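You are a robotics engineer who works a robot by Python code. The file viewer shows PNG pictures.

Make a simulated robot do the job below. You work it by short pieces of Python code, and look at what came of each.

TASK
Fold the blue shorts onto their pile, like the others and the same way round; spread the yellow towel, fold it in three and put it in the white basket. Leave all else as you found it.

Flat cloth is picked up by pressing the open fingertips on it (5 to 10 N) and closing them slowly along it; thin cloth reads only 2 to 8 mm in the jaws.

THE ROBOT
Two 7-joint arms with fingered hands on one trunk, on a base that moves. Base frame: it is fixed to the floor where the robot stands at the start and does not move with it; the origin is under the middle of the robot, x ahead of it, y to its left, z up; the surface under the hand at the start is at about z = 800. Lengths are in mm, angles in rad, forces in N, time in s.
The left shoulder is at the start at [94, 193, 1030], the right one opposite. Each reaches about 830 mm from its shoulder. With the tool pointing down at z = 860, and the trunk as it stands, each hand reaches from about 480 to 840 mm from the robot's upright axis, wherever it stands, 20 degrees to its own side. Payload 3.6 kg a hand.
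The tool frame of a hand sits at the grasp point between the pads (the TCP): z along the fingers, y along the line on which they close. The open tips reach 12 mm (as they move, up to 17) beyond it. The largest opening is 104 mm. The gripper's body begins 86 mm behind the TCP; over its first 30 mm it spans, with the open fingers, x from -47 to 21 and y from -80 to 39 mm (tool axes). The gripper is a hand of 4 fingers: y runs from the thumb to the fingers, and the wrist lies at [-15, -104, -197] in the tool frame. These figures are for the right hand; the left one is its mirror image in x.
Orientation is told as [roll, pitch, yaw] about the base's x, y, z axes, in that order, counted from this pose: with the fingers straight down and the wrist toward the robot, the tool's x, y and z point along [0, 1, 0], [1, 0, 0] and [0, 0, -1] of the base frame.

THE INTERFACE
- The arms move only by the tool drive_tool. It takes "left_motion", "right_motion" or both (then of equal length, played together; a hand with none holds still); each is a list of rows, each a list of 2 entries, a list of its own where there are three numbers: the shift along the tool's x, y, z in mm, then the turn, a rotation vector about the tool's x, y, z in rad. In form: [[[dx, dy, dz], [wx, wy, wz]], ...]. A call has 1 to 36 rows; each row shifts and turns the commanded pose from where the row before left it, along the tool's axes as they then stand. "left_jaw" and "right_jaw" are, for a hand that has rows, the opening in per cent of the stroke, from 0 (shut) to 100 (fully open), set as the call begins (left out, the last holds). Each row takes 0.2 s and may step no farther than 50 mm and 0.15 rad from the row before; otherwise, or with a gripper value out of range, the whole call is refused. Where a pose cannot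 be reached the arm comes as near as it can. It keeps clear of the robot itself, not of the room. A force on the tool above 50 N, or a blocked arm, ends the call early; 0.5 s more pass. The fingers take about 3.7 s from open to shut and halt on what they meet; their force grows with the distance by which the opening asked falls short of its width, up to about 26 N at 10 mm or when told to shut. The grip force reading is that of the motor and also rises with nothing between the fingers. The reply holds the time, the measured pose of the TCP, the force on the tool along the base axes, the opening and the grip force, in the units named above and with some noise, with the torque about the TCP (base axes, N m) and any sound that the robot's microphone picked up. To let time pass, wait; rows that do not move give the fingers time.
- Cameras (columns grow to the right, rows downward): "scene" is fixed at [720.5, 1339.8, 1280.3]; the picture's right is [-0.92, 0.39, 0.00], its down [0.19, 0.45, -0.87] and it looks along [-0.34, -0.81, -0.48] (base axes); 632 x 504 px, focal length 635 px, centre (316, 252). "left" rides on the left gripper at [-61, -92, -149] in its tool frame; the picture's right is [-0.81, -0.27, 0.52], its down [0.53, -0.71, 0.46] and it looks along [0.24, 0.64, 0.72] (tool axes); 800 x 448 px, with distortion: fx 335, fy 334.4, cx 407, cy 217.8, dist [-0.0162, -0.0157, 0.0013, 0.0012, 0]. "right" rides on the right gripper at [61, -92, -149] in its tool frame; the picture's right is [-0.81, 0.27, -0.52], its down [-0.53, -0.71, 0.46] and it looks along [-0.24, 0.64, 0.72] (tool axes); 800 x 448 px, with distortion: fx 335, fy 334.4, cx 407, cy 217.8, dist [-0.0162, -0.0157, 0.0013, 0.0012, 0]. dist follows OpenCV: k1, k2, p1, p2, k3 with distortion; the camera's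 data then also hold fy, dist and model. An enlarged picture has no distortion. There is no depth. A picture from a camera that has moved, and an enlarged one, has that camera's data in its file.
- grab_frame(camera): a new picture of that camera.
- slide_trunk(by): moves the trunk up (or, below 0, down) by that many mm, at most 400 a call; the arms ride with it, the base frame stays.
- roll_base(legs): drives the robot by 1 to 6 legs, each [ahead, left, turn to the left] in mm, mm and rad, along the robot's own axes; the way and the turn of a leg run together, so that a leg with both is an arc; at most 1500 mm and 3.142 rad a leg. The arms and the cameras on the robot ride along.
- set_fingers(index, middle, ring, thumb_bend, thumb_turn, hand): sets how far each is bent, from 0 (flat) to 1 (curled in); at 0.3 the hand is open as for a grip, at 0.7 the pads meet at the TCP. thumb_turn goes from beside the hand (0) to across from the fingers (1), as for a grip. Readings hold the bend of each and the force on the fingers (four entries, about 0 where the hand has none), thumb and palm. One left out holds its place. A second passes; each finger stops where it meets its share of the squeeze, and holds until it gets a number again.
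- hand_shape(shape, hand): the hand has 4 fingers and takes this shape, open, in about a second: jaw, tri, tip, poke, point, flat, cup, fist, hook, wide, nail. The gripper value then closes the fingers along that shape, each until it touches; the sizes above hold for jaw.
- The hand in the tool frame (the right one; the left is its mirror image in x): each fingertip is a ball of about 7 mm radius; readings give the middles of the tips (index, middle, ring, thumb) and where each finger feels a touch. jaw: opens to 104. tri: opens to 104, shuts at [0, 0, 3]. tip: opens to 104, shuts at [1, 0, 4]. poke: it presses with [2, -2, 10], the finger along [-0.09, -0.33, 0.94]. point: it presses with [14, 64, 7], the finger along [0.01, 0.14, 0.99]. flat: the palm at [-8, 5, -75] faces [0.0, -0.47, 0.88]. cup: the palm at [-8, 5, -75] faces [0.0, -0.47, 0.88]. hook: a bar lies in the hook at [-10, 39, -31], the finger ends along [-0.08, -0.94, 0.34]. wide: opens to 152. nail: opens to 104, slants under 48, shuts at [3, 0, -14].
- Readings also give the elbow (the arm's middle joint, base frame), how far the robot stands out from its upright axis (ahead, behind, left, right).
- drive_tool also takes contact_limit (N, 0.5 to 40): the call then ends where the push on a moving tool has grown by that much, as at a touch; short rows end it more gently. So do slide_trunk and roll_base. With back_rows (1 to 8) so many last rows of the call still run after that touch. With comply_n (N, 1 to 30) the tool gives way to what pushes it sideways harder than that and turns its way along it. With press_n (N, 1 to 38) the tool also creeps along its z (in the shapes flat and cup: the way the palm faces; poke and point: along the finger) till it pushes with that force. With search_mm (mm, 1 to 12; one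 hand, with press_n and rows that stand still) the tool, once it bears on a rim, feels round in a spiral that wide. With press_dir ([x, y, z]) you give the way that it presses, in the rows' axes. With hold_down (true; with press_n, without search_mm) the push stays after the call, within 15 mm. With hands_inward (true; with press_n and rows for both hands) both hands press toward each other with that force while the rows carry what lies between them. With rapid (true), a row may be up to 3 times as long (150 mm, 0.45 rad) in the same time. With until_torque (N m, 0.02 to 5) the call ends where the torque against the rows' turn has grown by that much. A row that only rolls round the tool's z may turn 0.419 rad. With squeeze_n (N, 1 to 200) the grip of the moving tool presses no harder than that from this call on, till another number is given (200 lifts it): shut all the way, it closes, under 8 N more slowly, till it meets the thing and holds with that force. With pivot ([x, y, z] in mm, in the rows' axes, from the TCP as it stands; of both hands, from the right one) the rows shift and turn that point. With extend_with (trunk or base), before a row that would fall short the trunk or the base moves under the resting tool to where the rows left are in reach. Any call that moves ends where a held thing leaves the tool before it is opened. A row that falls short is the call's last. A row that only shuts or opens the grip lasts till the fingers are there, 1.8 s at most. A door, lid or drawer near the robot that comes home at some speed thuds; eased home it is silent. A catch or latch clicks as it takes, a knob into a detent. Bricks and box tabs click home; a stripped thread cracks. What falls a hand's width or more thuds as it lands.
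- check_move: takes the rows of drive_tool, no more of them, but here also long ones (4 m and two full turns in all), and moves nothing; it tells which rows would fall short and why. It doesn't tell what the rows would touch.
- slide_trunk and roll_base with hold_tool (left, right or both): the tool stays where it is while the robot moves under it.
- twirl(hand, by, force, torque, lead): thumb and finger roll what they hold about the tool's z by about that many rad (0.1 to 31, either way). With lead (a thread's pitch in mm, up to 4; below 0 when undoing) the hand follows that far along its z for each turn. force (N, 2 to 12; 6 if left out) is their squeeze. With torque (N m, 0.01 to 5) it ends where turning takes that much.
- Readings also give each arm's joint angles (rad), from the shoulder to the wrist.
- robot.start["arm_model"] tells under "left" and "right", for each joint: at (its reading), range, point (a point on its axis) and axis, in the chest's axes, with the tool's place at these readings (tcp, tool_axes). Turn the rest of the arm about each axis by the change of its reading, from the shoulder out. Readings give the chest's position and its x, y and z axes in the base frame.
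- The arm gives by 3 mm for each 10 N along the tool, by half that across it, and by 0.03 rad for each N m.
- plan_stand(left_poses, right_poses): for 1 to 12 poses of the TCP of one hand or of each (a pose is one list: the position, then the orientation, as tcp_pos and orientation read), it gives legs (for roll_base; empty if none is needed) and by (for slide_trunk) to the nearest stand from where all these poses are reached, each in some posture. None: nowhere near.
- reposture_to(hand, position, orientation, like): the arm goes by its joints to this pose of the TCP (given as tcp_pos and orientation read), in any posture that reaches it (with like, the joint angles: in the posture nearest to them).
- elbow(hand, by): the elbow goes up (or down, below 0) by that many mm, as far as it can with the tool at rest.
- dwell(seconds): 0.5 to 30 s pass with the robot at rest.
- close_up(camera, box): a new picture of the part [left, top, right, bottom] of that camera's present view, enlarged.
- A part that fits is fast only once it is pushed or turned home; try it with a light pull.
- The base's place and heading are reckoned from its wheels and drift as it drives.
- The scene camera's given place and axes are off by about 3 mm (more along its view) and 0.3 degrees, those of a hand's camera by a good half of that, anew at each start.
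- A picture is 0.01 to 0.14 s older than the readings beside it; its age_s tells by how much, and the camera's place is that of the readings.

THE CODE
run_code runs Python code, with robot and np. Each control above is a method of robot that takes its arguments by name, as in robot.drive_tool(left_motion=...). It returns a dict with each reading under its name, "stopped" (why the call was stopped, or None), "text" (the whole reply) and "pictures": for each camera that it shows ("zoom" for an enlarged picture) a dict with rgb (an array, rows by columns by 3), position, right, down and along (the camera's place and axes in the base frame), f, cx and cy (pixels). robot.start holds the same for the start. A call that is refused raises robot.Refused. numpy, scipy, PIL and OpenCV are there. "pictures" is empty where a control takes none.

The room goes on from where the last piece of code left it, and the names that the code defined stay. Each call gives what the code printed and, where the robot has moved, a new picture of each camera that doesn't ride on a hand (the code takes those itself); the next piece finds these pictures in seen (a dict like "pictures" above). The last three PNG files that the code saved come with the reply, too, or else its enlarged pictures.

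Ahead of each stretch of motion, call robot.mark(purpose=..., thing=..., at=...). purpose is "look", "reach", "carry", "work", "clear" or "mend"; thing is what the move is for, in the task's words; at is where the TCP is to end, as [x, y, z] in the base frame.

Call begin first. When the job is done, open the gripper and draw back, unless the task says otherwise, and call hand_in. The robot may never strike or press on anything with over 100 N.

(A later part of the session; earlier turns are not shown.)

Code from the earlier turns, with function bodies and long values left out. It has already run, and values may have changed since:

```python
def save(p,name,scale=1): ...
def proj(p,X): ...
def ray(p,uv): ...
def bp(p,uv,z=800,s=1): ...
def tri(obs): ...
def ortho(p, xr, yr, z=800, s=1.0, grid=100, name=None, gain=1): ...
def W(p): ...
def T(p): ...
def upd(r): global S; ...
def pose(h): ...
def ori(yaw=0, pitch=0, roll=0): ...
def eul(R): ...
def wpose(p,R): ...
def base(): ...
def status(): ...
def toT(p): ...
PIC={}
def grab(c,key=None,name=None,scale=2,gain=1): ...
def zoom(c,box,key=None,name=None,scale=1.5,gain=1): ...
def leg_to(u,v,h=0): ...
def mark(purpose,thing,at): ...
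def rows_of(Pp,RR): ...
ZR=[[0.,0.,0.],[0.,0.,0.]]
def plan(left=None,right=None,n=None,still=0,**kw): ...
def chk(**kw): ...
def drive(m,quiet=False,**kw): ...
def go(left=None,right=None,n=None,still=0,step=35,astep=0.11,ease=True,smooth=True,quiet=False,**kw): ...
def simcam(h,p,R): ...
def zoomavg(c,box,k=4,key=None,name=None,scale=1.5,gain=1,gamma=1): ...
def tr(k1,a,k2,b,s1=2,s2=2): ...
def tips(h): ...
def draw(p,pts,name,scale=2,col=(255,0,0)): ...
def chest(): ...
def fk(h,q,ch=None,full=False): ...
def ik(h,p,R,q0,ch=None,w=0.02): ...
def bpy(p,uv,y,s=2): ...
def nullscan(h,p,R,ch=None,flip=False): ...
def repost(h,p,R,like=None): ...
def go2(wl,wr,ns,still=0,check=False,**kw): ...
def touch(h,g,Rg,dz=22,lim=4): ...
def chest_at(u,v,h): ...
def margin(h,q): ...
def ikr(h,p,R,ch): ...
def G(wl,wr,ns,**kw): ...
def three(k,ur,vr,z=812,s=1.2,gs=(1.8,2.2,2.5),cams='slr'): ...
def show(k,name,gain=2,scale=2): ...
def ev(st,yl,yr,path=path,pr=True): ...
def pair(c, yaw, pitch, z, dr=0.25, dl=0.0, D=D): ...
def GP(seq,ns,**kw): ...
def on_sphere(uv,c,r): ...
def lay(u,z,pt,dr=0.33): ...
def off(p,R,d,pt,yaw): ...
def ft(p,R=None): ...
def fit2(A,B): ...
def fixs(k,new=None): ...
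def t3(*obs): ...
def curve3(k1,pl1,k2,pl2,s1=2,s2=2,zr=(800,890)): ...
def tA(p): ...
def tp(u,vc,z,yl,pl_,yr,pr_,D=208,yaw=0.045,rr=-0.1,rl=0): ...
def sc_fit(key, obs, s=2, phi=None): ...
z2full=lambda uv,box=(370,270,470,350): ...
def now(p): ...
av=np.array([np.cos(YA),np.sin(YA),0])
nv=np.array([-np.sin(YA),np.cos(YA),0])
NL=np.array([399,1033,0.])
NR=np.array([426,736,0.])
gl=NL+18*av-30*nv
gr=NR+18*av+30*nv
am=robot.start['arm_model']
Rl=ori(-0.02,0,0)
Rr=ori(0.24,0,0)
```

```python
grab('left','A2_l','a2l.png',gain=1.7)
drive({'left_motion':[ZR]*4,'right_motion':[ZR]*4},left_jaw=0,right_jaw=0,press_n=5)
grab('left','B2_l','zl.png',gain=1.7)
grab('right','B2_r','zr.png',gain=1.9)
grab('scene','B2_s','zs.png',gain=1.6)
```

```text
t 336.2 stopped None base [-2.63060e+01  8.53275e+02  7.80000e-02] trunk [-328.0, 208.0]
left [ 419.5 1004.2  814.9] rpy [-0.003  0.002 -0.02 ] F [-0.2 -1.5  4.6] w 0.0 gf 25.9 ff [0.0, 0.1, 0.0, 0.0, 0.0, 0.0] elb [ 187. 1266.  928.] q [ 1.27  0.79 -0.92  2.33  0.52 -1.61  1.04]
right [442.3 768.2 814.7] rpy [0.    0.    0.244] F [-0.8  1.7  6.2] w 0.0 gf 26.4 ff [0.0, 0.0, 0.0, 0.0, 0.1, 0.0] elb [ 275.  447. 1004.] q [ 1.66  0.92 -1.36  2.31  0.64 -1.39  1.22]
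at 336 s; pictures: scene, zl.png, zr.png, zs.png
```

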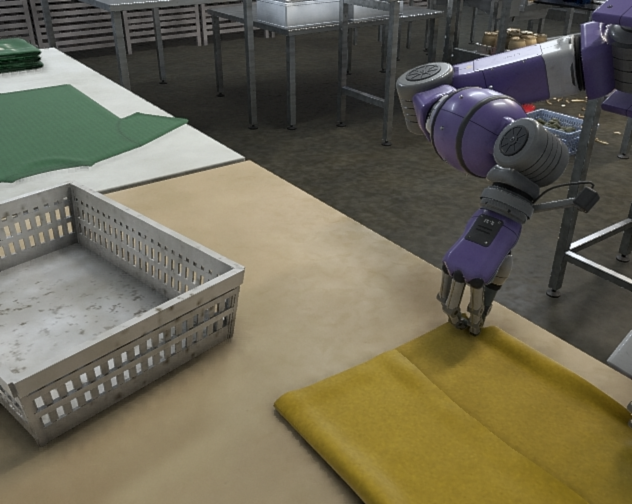

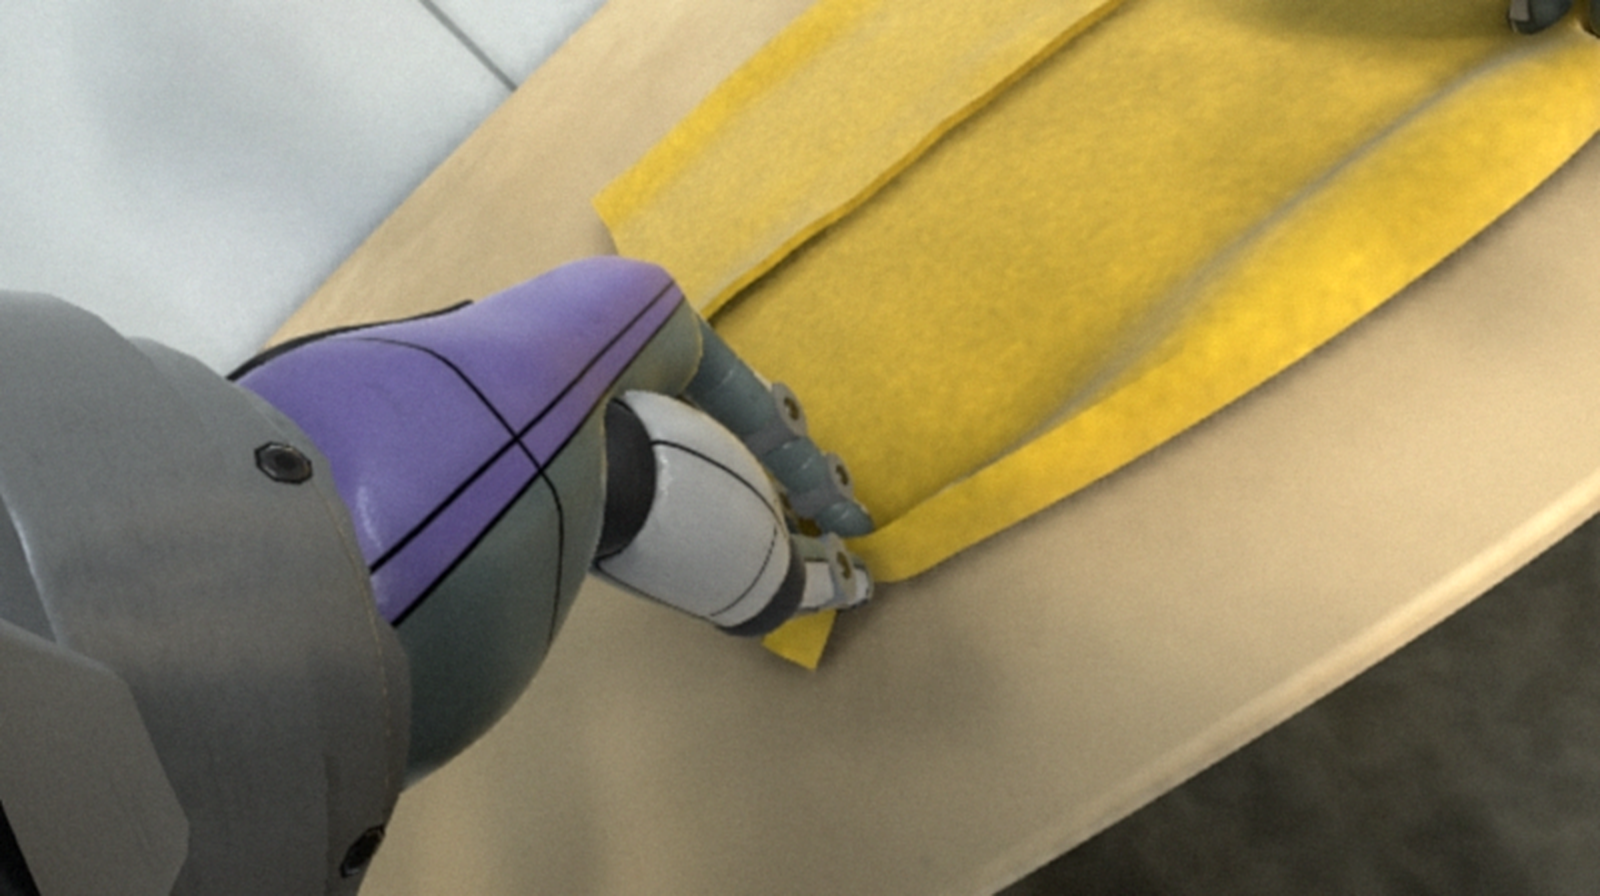

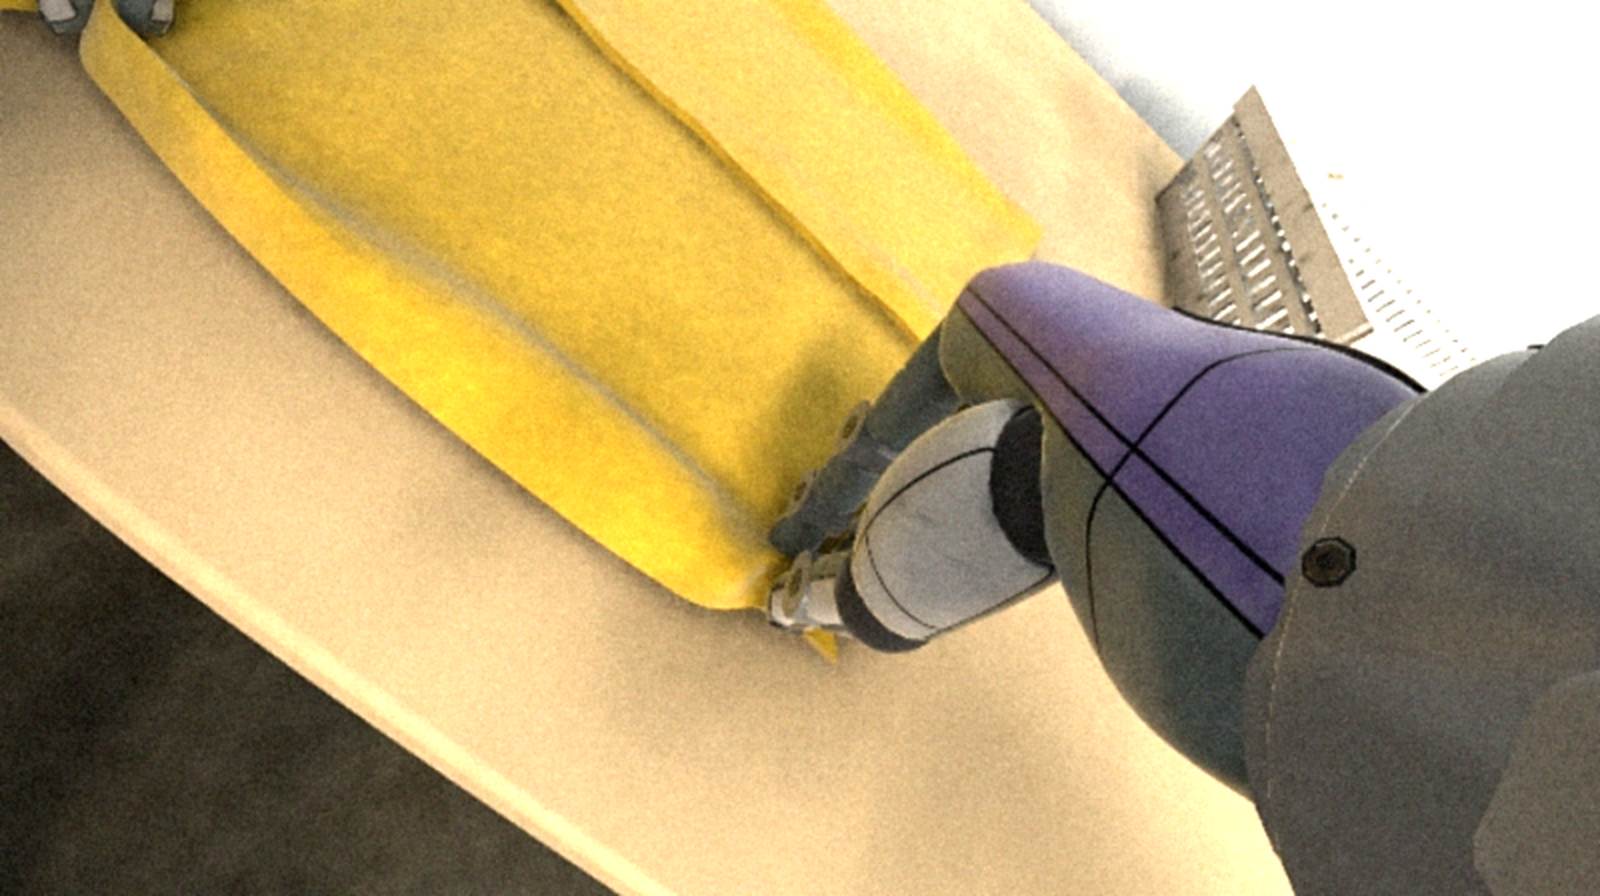

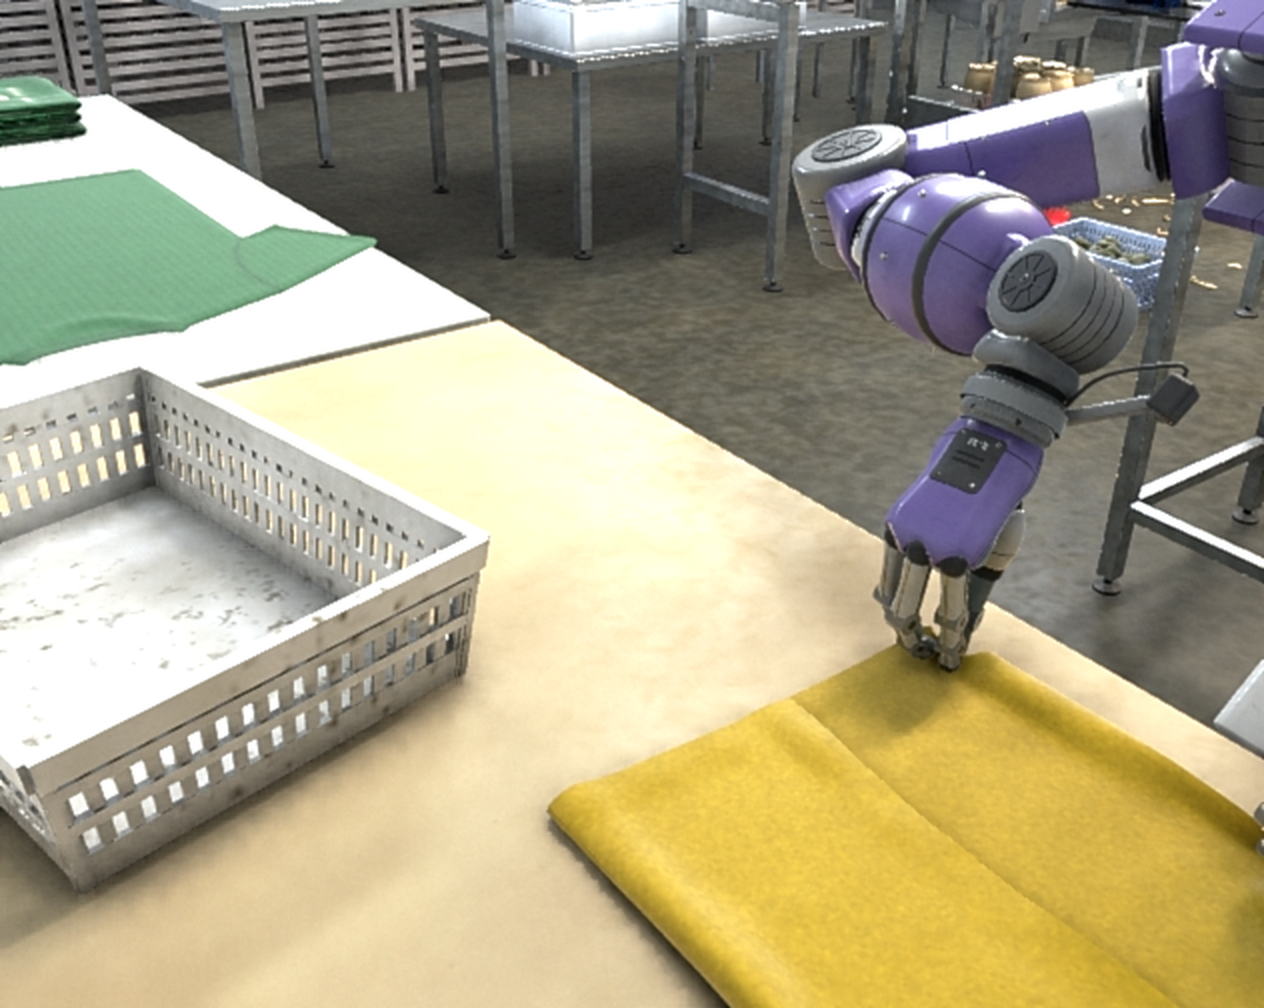

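```python
fixs('B2_s')
def sn(p): return np.round([p@av,p@nv,p[2]])
print('scene',[sn(bp(PIC['B2_s'],q,z,2)) for q,z in [((790,698),810),((548,808),810),((725,1005),810),((1150,985),810)]])
print('left cam flap',[sn(bp(PIC['B2_l'],q,808,2)) for q in [(712,315),(850,205),(1110,5)]],'crease',[sn(bp(PIC['B2_l'],q,818,2)) for q in [(594,202),(810,3)]])
print('right cam flap',[sn(bp(PIC['B2_r'],q,808,2)) for q in [(915,340),(760,190),(565,5)]],'crease',[sn(bp(PIC['B2_r'],q,818,2)) for q in [(1043,232),(830,3)]])
pl0,Rl0=pose('left');pr0,Rr0=pose('right');print(sn(pl0),sn(pr0))
print('corner',sn(bp(PIC['B2_l'],(815,668),805,2)),sn(bp(PIC['B2_r'],(836,662),805,2)))
```

```text
scene [array([613., 707., 810.]), array([782., 703., 810.]), array([786., 857., 810.]), array([622., 961., 810.])]
left cam flap [array([630., 970., 808.]), array([628., 899., 808.]), array([622., 783., 808.])] crease [array([ 774., 1002.,  818.]), array([779., 846., 818.])]
right cam flap [array([619., 736., 808.]), array([624., 821., 808.]), array([629., 923., 808.])] crease [array([758., 708., 818.]), array([783., 874., 818.])]
[494. 970. 815.] [499. 733. 815.]
corner [476. 987. 805.] [486. 707. 805.]
at 336 s; pictures: none, as the robot has not moved
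```

```python
def arc2(ds,z,pit):
    return (np.array([*(pl0+ds*av)[:2],z]),ori(-0.02+0.04*ds/250,pit,0)),(np.array([*(pr0+(ds-3*ds/250)*av)[:2],z]),ori(0.24-0.04*ds/250,pit,0))
seq=[arc2(12,850,0.0),arc2(50,895,0.03),arc2(120,920,0.08),arc2(195,898,0.12),arc2(238,862,0.12),arc2(250,843,0.12)]
ns=[2,2,3,3,2,2]
ok=go2([a for a,b in seq],[b for a,b in seq],ns,check=True)
if ok:
    mark('work','yellow towel',seq[-1][1][0])
    GP(seq[:3],[3,2,3])
    grab('left','C2_l','zl.png',gain=1.7);grab('right','C2_r','zr.png',gain=1.9)
```

```text
34 0.02 every row is in reach
left fingertips at the last pose, as now bent (base frame): [[442.0, 1137.0, 835.0], [435.0, 1155.0, 838.0], [428.0, 1171.0, 841.0], [427.0, 1141.0, 839.0]]
right fingertips at the last pose, as now bent (base frame): [[505.0, 922.0, 835.0], [512.0, 904.0, 835.0], [514.0, 889.0, 840.0], [494.0, 909.0, 838.0]]
t 338.9 stopped None base [-2.62080e+01  8.53253e+02  7.80000e-02] trunk [-328.0, 208.0]
left [ 539.2 1013.1  918.2] rpy [ 0.004  0.08  -0.002] F [ 0.5 -0.6 -0.3] w 0.0 gf 26.0 ff [0.1, 0.0, 0.1, 0.1, 0.0, 0.1] elb [ 279. 1215.  985.] q [ 1.66  0.56 -0.82  1.82  0.79 -1.73  0.78]
right [560.3 775.  917.3] rpy [0.002 0.079 0.218] F [-0.1  0.5  0. ] w 0.0 gf 26.0 ff [0.1, 0.0, 0.1, 0.1, 0.0, 0.0] elb [ 332.  500. 1054.] q [ 1.94  0.72 -1.21  1.81  1.03 -1.46  0.88]
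at 339 s; pictures: scene, zl.png, zr.png
```

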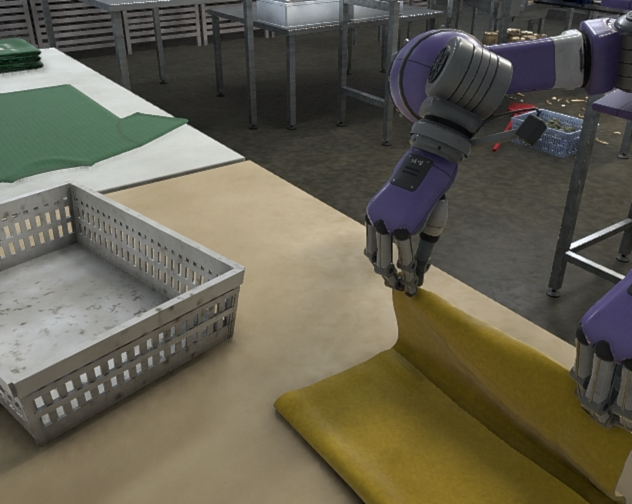

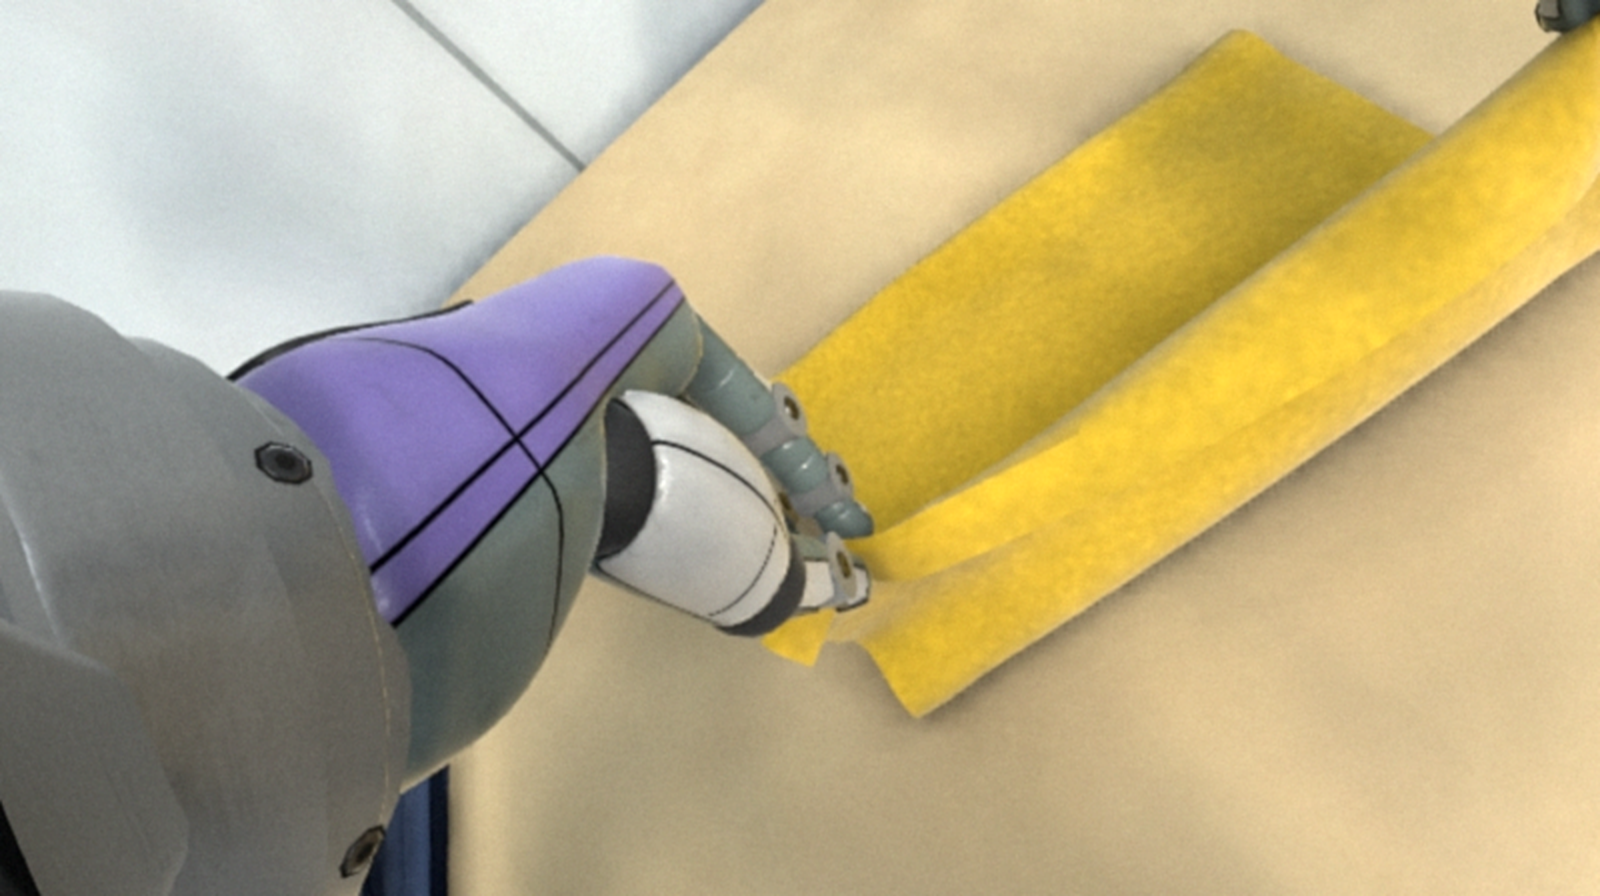

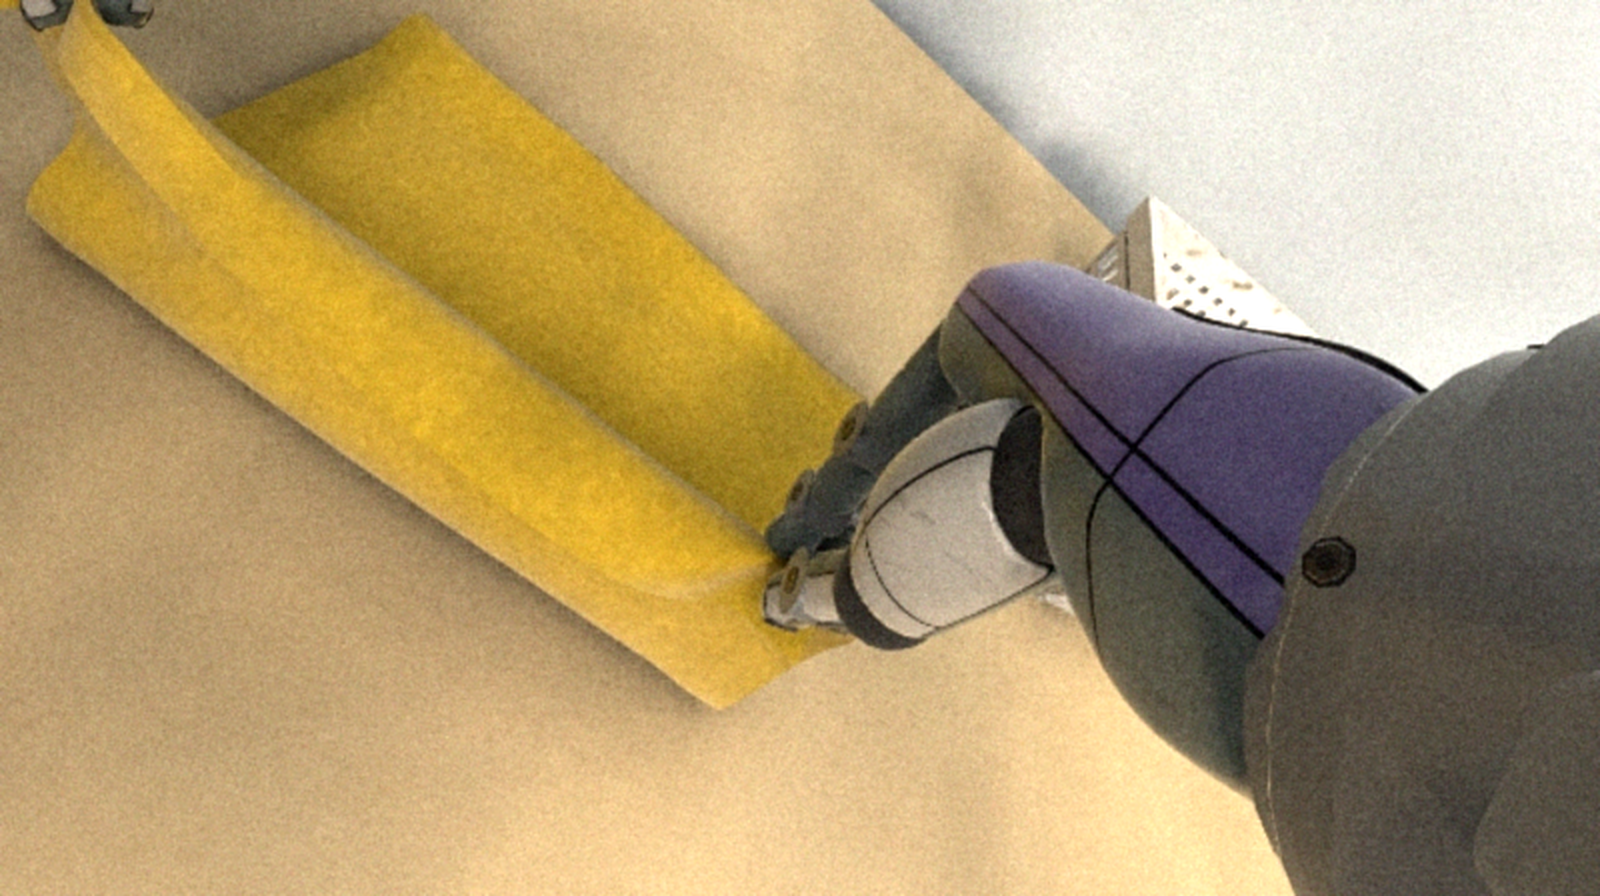

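```python
GP(seq[3:],[3,2,2])
grab('left','D2_l','zl.png',gain=1.7);grab('right','D2_r','zr.png',gain=1.9);grab('scene','D2_s','zs.png',gain=1.6);fixs('D2_s')
```

```text
t 341.0 stopped None base [-2.62080e+01  8.53253e+02  7.80000e-02] trunk [-328.0, 208.0]
left [ 668.9 1022.4  842.7] rpy [-0.002  0.119  0.02 ] F [ 0.6 -0.2 -0.2] w 0.0 gf 26.8 ff [0.0, 0.1, 0.0, 0.0, 0.1, 0.1] elb [ 323. 1138. 1000.] q [ 1.76  0.29 -0.9   1.02  0.72 -1.33  0.47]
right [688.5 787.  843.5] rpy [-0.004  0.12   0.202] F [-0.1  0.   0.2] w 0.0 gf 25.7 ff [0.0, 0.0, 0.0, 0.1, 0.0, 0.0] elb [ 369.  602. 1036.] q [ 1.91  0.37 -1.24  1.    1.01 -1.19  0.5 ]
at 341 s; pictures: scene, zl.png, zr.png, zs.png
```

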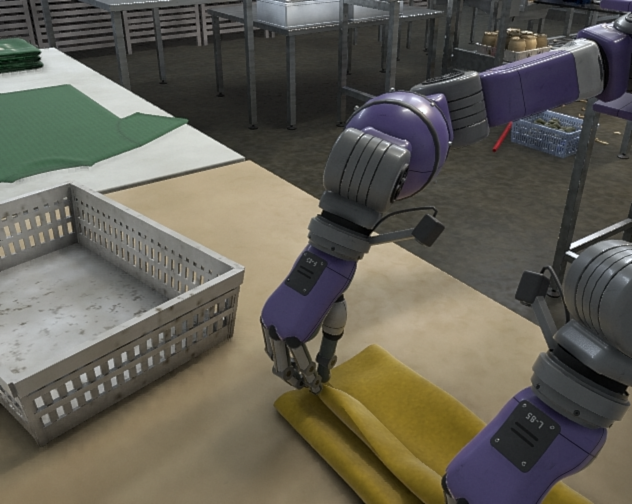

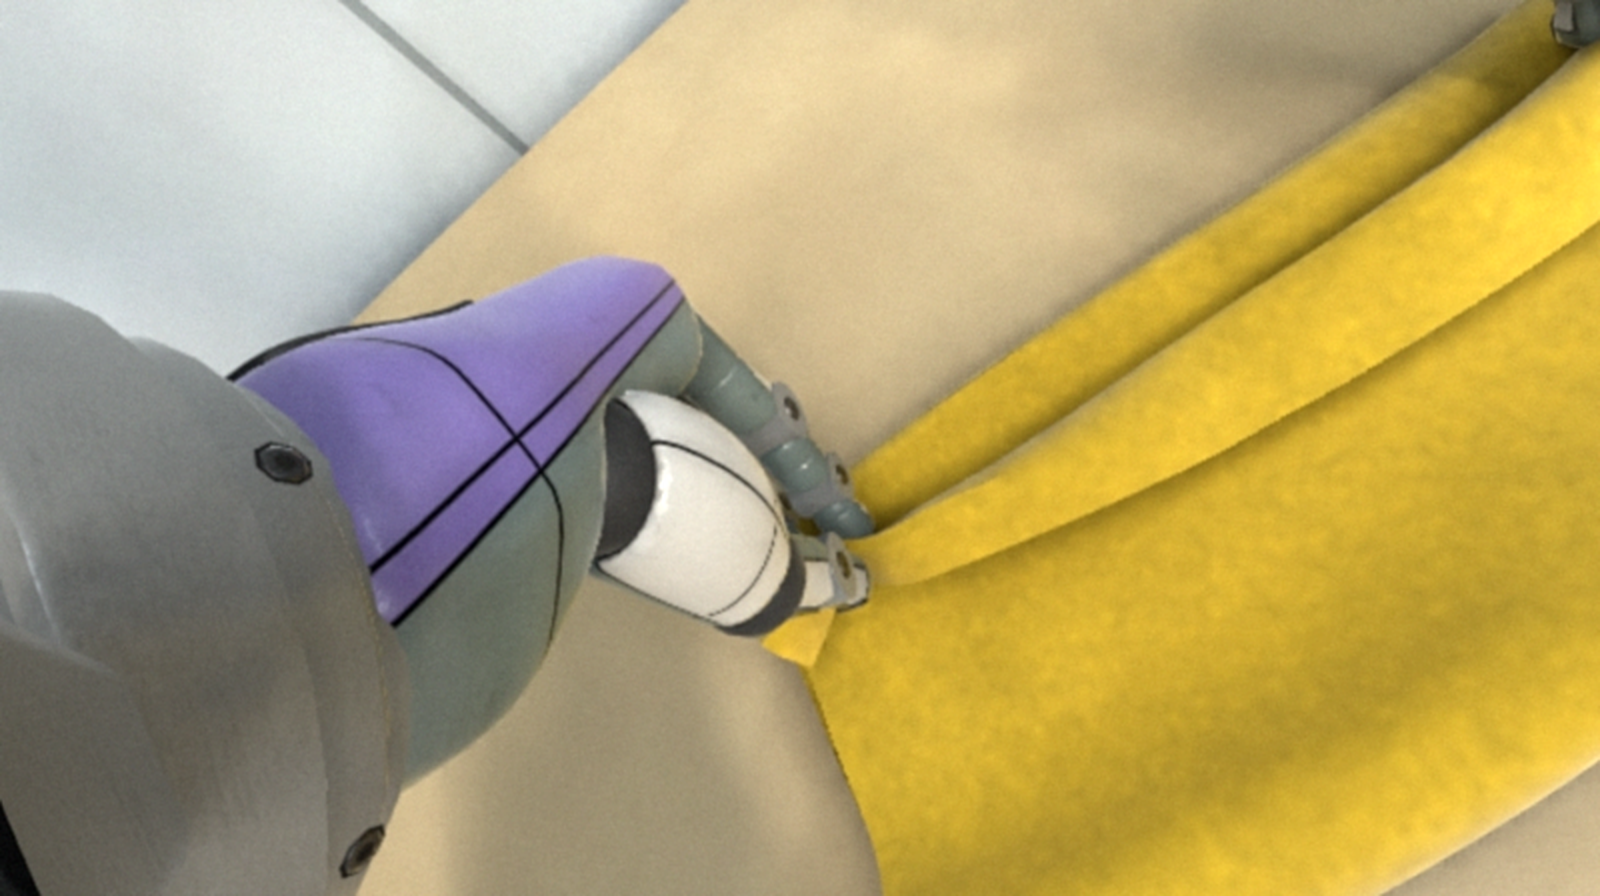

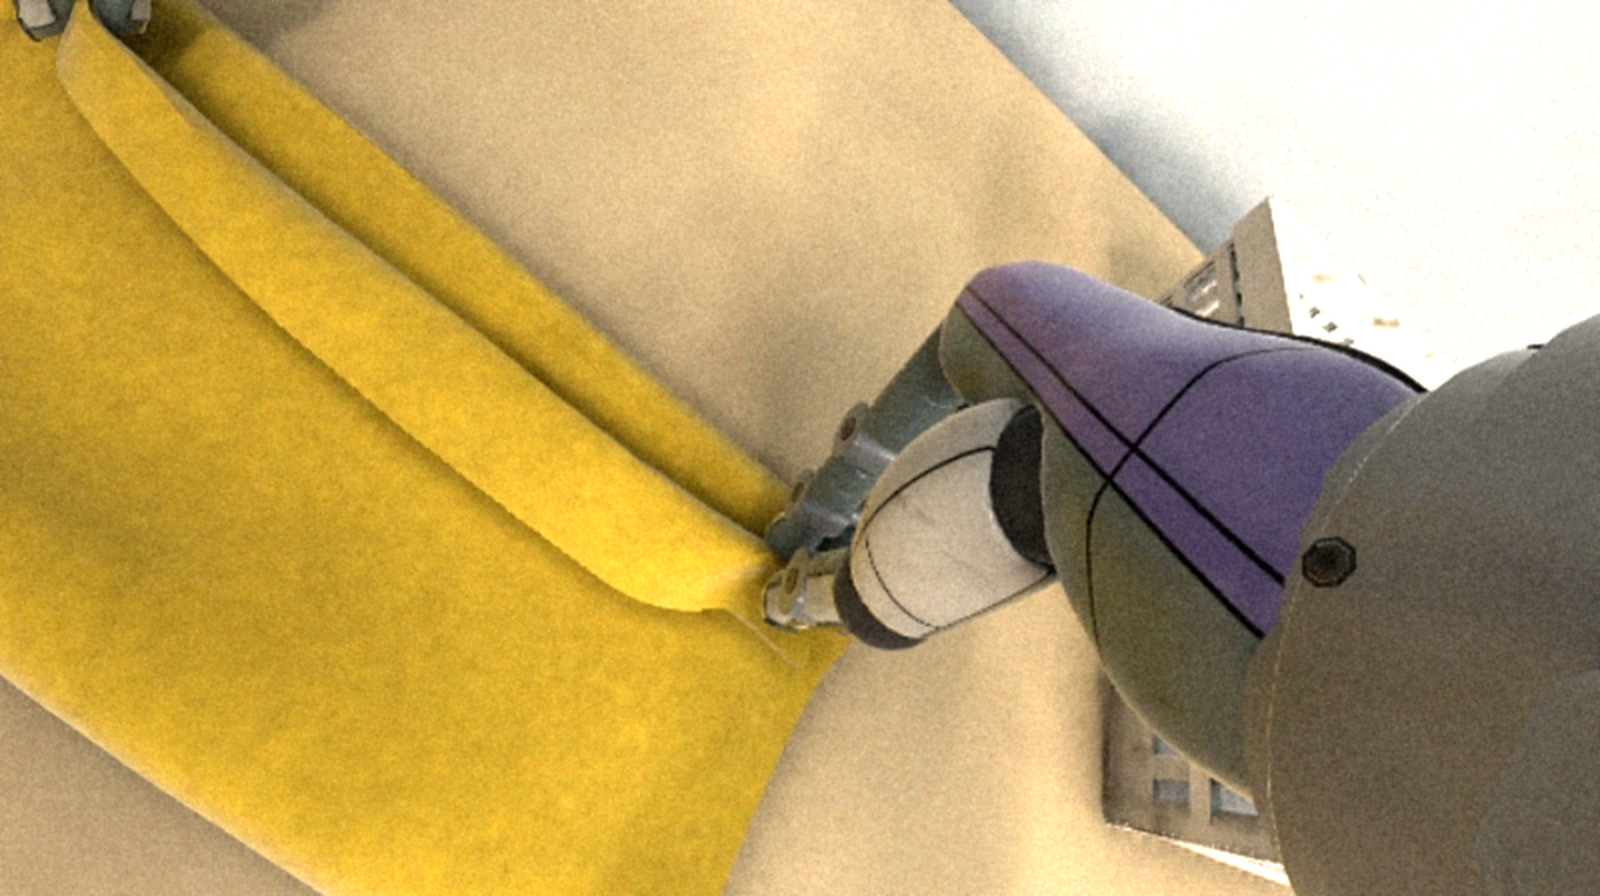

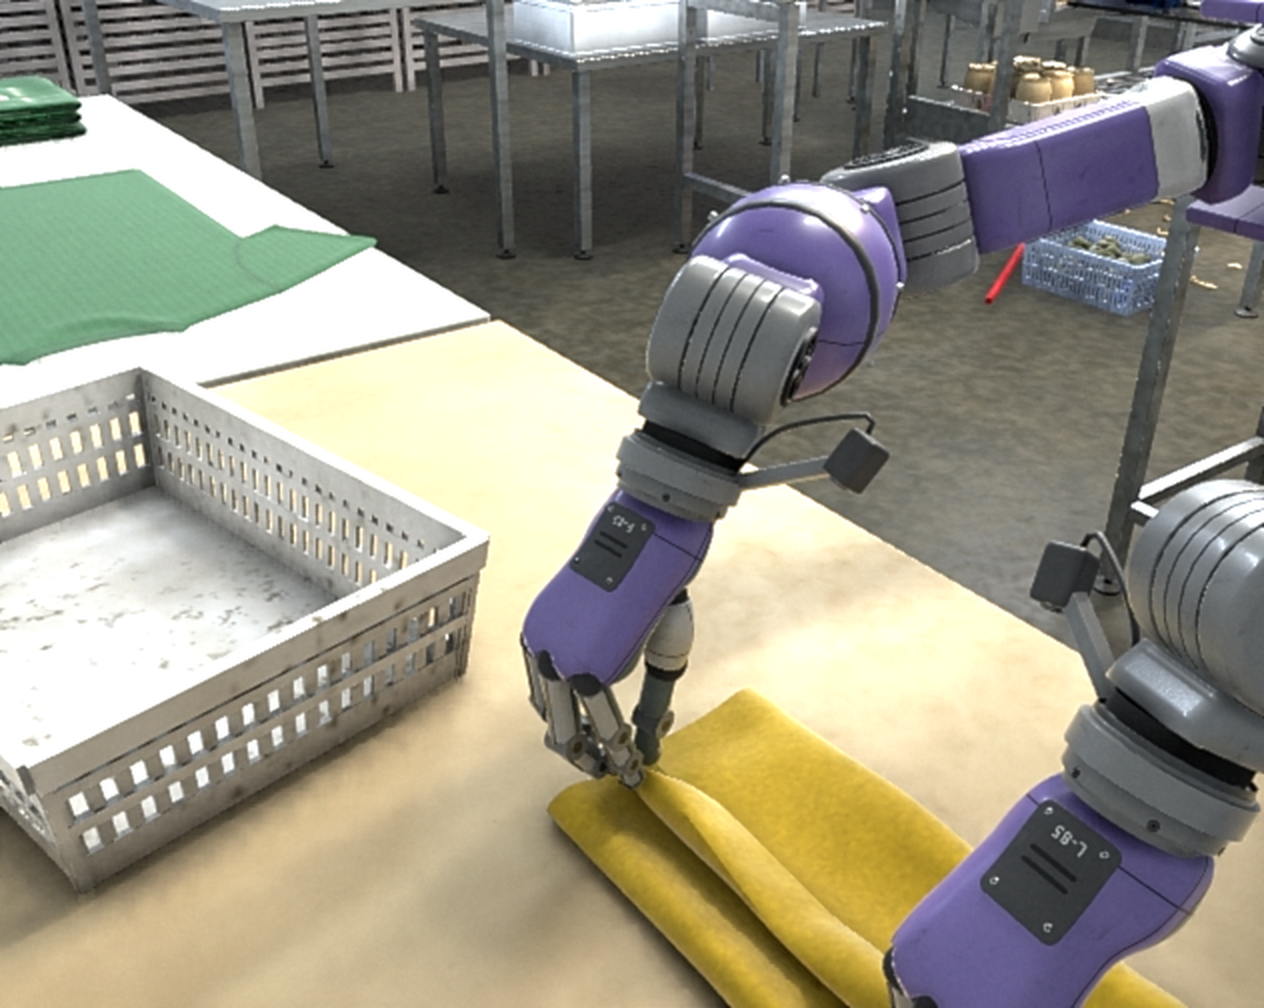

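```python
print('scene near fold',[sn(bp(PIC['D2_s'],q,z,2)) for q,z in [((745,689),820),((860,768),820),((970,848),820)]],'far',sn(bp(PIC['D2_s'],(548,808),810,2)))
print('left near',[sn(bp(PIC['D2_l'],q,812,2)) for q in [(1360,892),(1595,765)]],'far',[sn(bp(PIC['D2_l'],q,812,2)) for q in [(860,465),(1200,235),(1520,12)]])
print('right near',[sn(bp(PIC['D2_r'],q,812,2)) for q in [(5,680),(320,892)]],'far',[sn(bp(PIC['D2_r'],q,812,2)) for q in [(785,480),(500,250),(200,5)]])
print('hem bend',[sn(bp(PIC['D2_l'],q,832,2)) for q in [(1150,358),(1400,192)]],'hem edge',[sn(bp(PIC['D2_l'],q,832,2)) for q in [(1200,462),(1450,320)]])
print(sn(pose('left')[0]),sn(pose('right')[0]))
```

```text
scene near fold [array([638., 695., 820.]), array([633., 785., 820.]), array([631., 861., 820.])] far [782. 703. 810.]
left near [array([632., 905., 812.]), array([631., 854., 812.])] far [array([782., 953., 812.]), array([780., 828., 812.]), array([780., 721., 812.])]
right near [array([630., 855., 812.]), array([631., 780., 812.])] far [array([781., 743., 812.]), array([781., 859., 812.]), array([782., 972., 812.])]
hem bend [array([747., 868., 832.]), array([746., 799., 832.])] hem edge [array([717., 876., 832.]), array([714., 817., 832.])]
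[744. 969. 843.] [746. 733. 844.]
at 341 s; pictures: none, as the robot has not moved
```

```python
mark('clear','yellow towel',pose('right')[0])
drive({'left_motion':[ZR]*3,'right_motion':[ZR]*3},left_jaw=55,right_jaw=55)
grab('left','E2_l','zl.png',gain=1.7);grab('right','E2_r','zr.png',gain=1.9);grab('scene','E2_s','zs.png',gain=1.6);fixs('E2_s')
```

```text
t 342.7 stopped None base [-2.62080e+01  8.53253e+02  7.80000e-02] trunk [-328.0, 208.0]
left [ 669.2 1023.   842.8] rpy [-0.002  0.117  0.02 ] F [ 0.5 -0.1 -0.2] w 55.9 gf 0.0 ff [0.0, 0.0, 0.0, 0.0, 0.1, 0.0] elb [ 323. 1139. 1000.] q [ 1.76  0.29 -0.9   1.02  0.72 -1.33  0.47]
right [688.5 786.7 843.7] rpy [-0.003  0.12   0.2  ] F [-0.  -0.2  0.2] w 57.0 gf 0.0 ff [0.0, 0.0, 0.0, 0.0, 0.0, 0.0] elb [ 369.  601. 1036.] q [ 1.91  0.37 -1.24  1.    1.01 -1.19  0.5 ]
at 343 s; pictures: scene, zl.png, zr.png, zs.png
```

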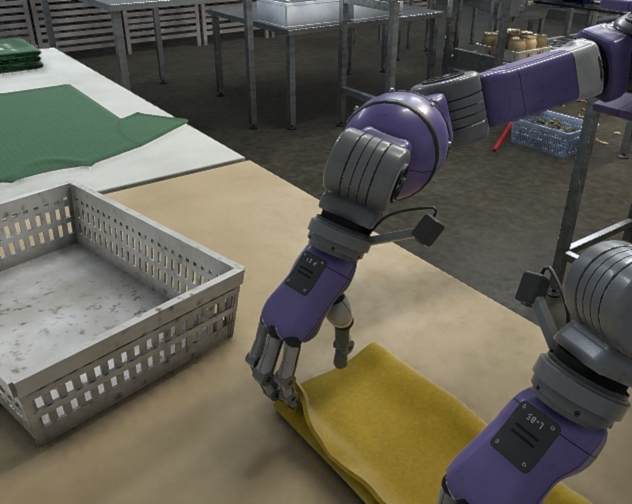

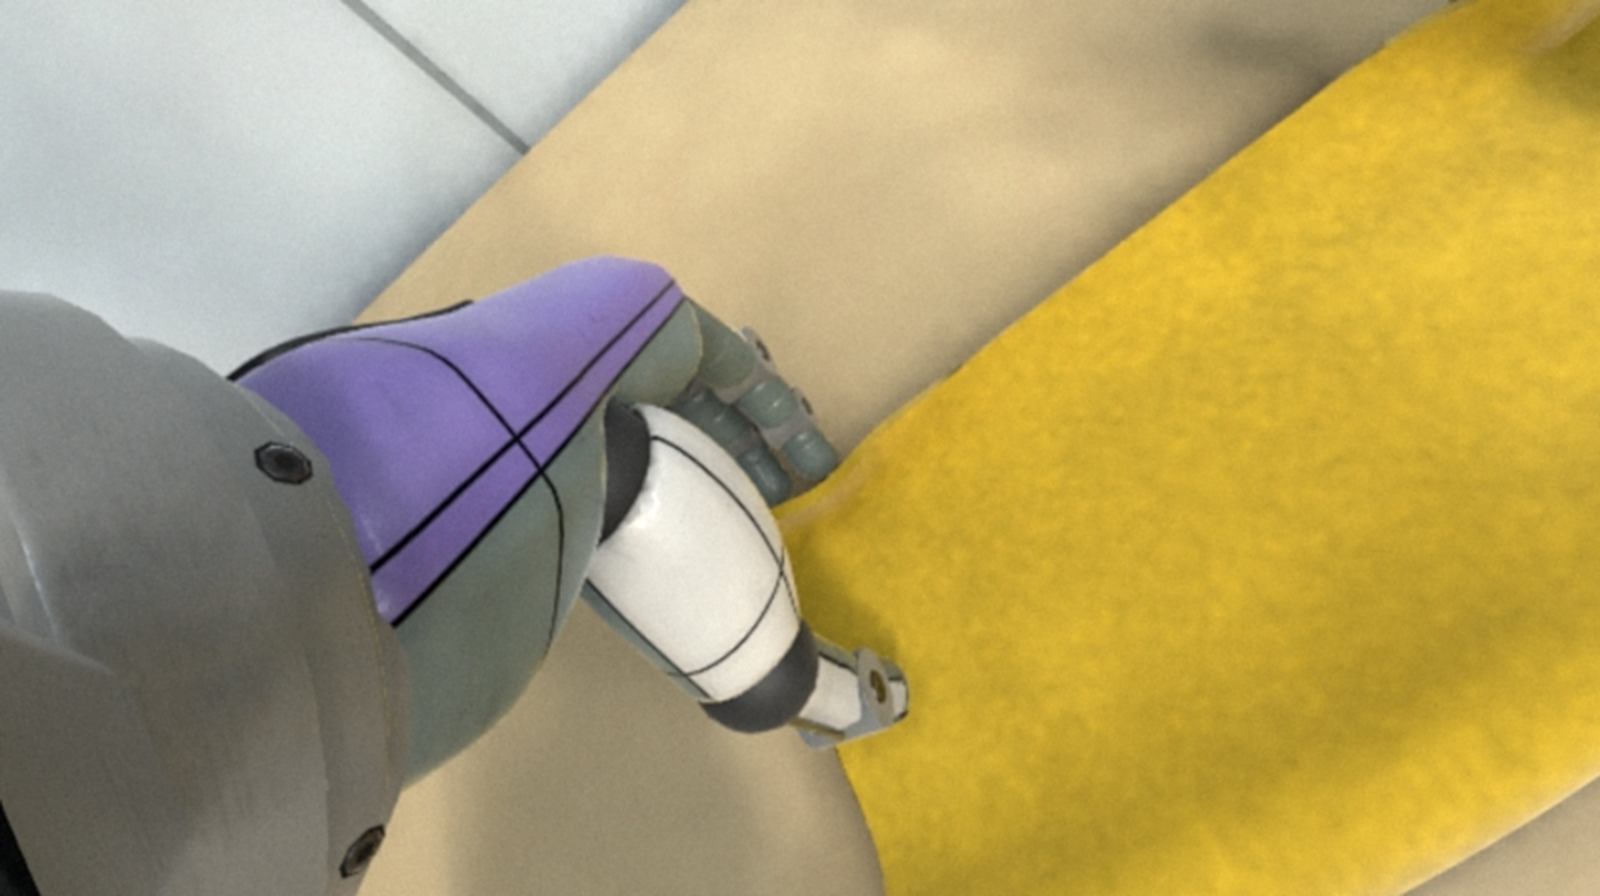

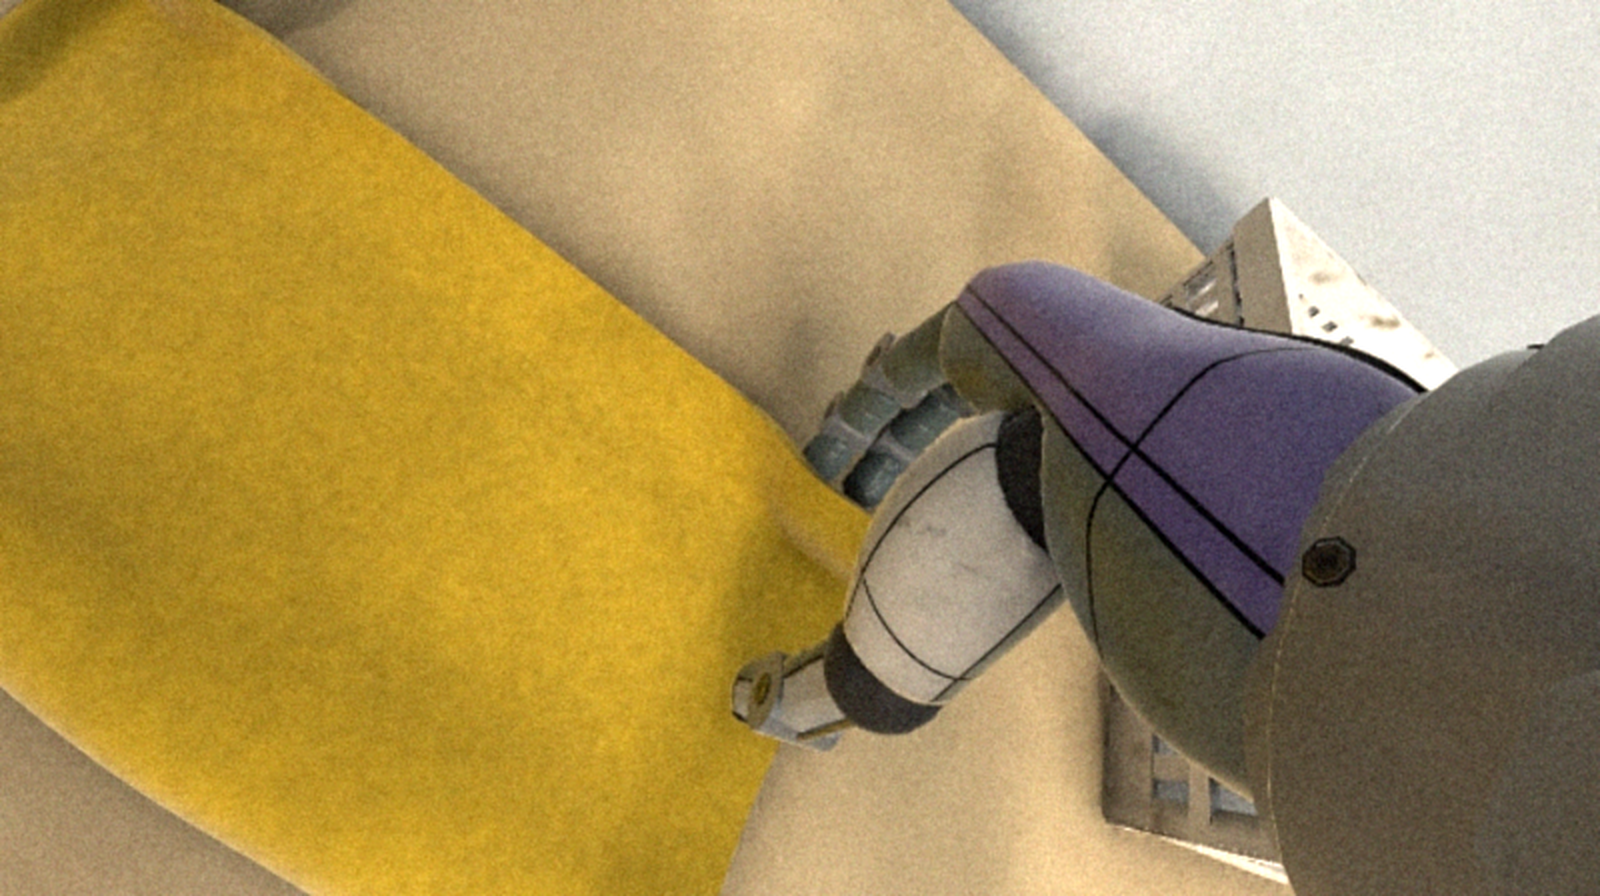

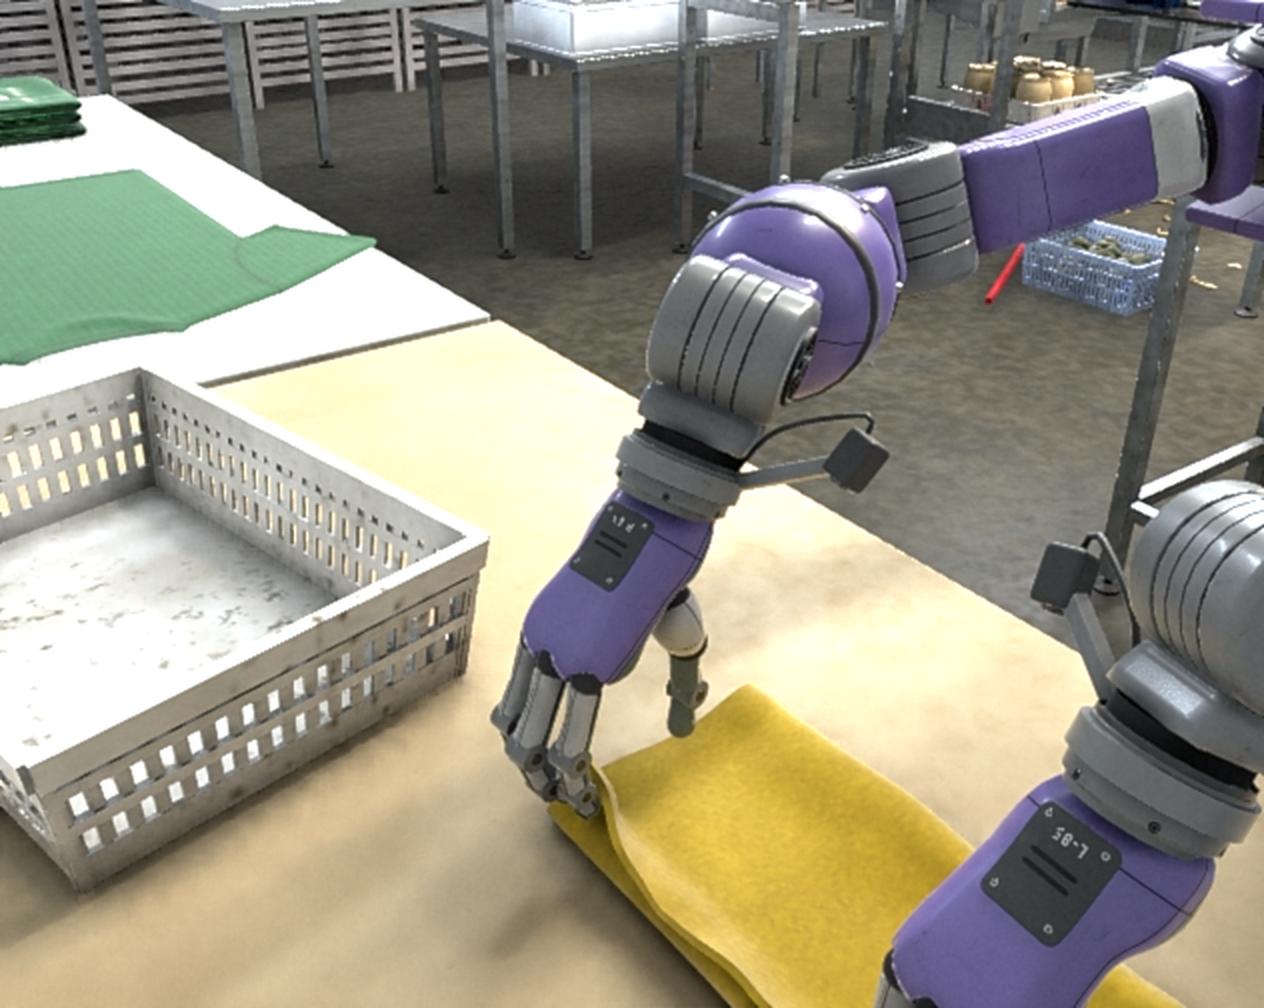

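```python
def SN(s,n,z): return s*av+n*nv+np.array([0,0,z])
mark('clear','yellow towel',SN(774,745,860))
G([(SN(768,966,847),ori(0.02,0.10,0)),(SN(774,957,860),ori(0.02,0.10,0))],[(SN(770,736,847),ori(0.2,0.10,0)),(SN(774,745,860),ori(0.2,0.10,0))],[2,2])
grab('left','F2_l','zl.png',gain=1.7);grab('right','F2_r','zr.png',gain=1.9);grab('scene','F2_s','zs.png',gain=1.6);fixs('F2_s')
```

```text
t 344.0 stopped None base [-2.62080e+01  8.53253e+02  7.80000e-02] trunk [-328.0, 208.0]
left [ 699.4 1012.2  860. ] rpy [0.    0.106 0.02 ] F [ 0.3 -0.2 -0.2] w 55.9 gf 0.1 ff [0.0, 0.0, 0.0, 0.0, 0.0, 0.1] elb [ 340. 1102. 1029.] q [ 1.87  0.17 -0.9   0.76  0.72 -1.26  0.38]
right [715.6 801.3 859.2] rpy [-0.     0.103  0.202] F [ 0.1 -0.2  0. ] w 57.0 gf 0.0 ff [0.0, 0.1, 0.0, 0.0, 0.0, 0.0] elb [ 378.  642. 1051.] q [ 1.96  0.24 -1.21  0.76  1.02 -1.15  0.39]
at 344 s; pictures: scene, zl.png, zr.png, zs.png
```

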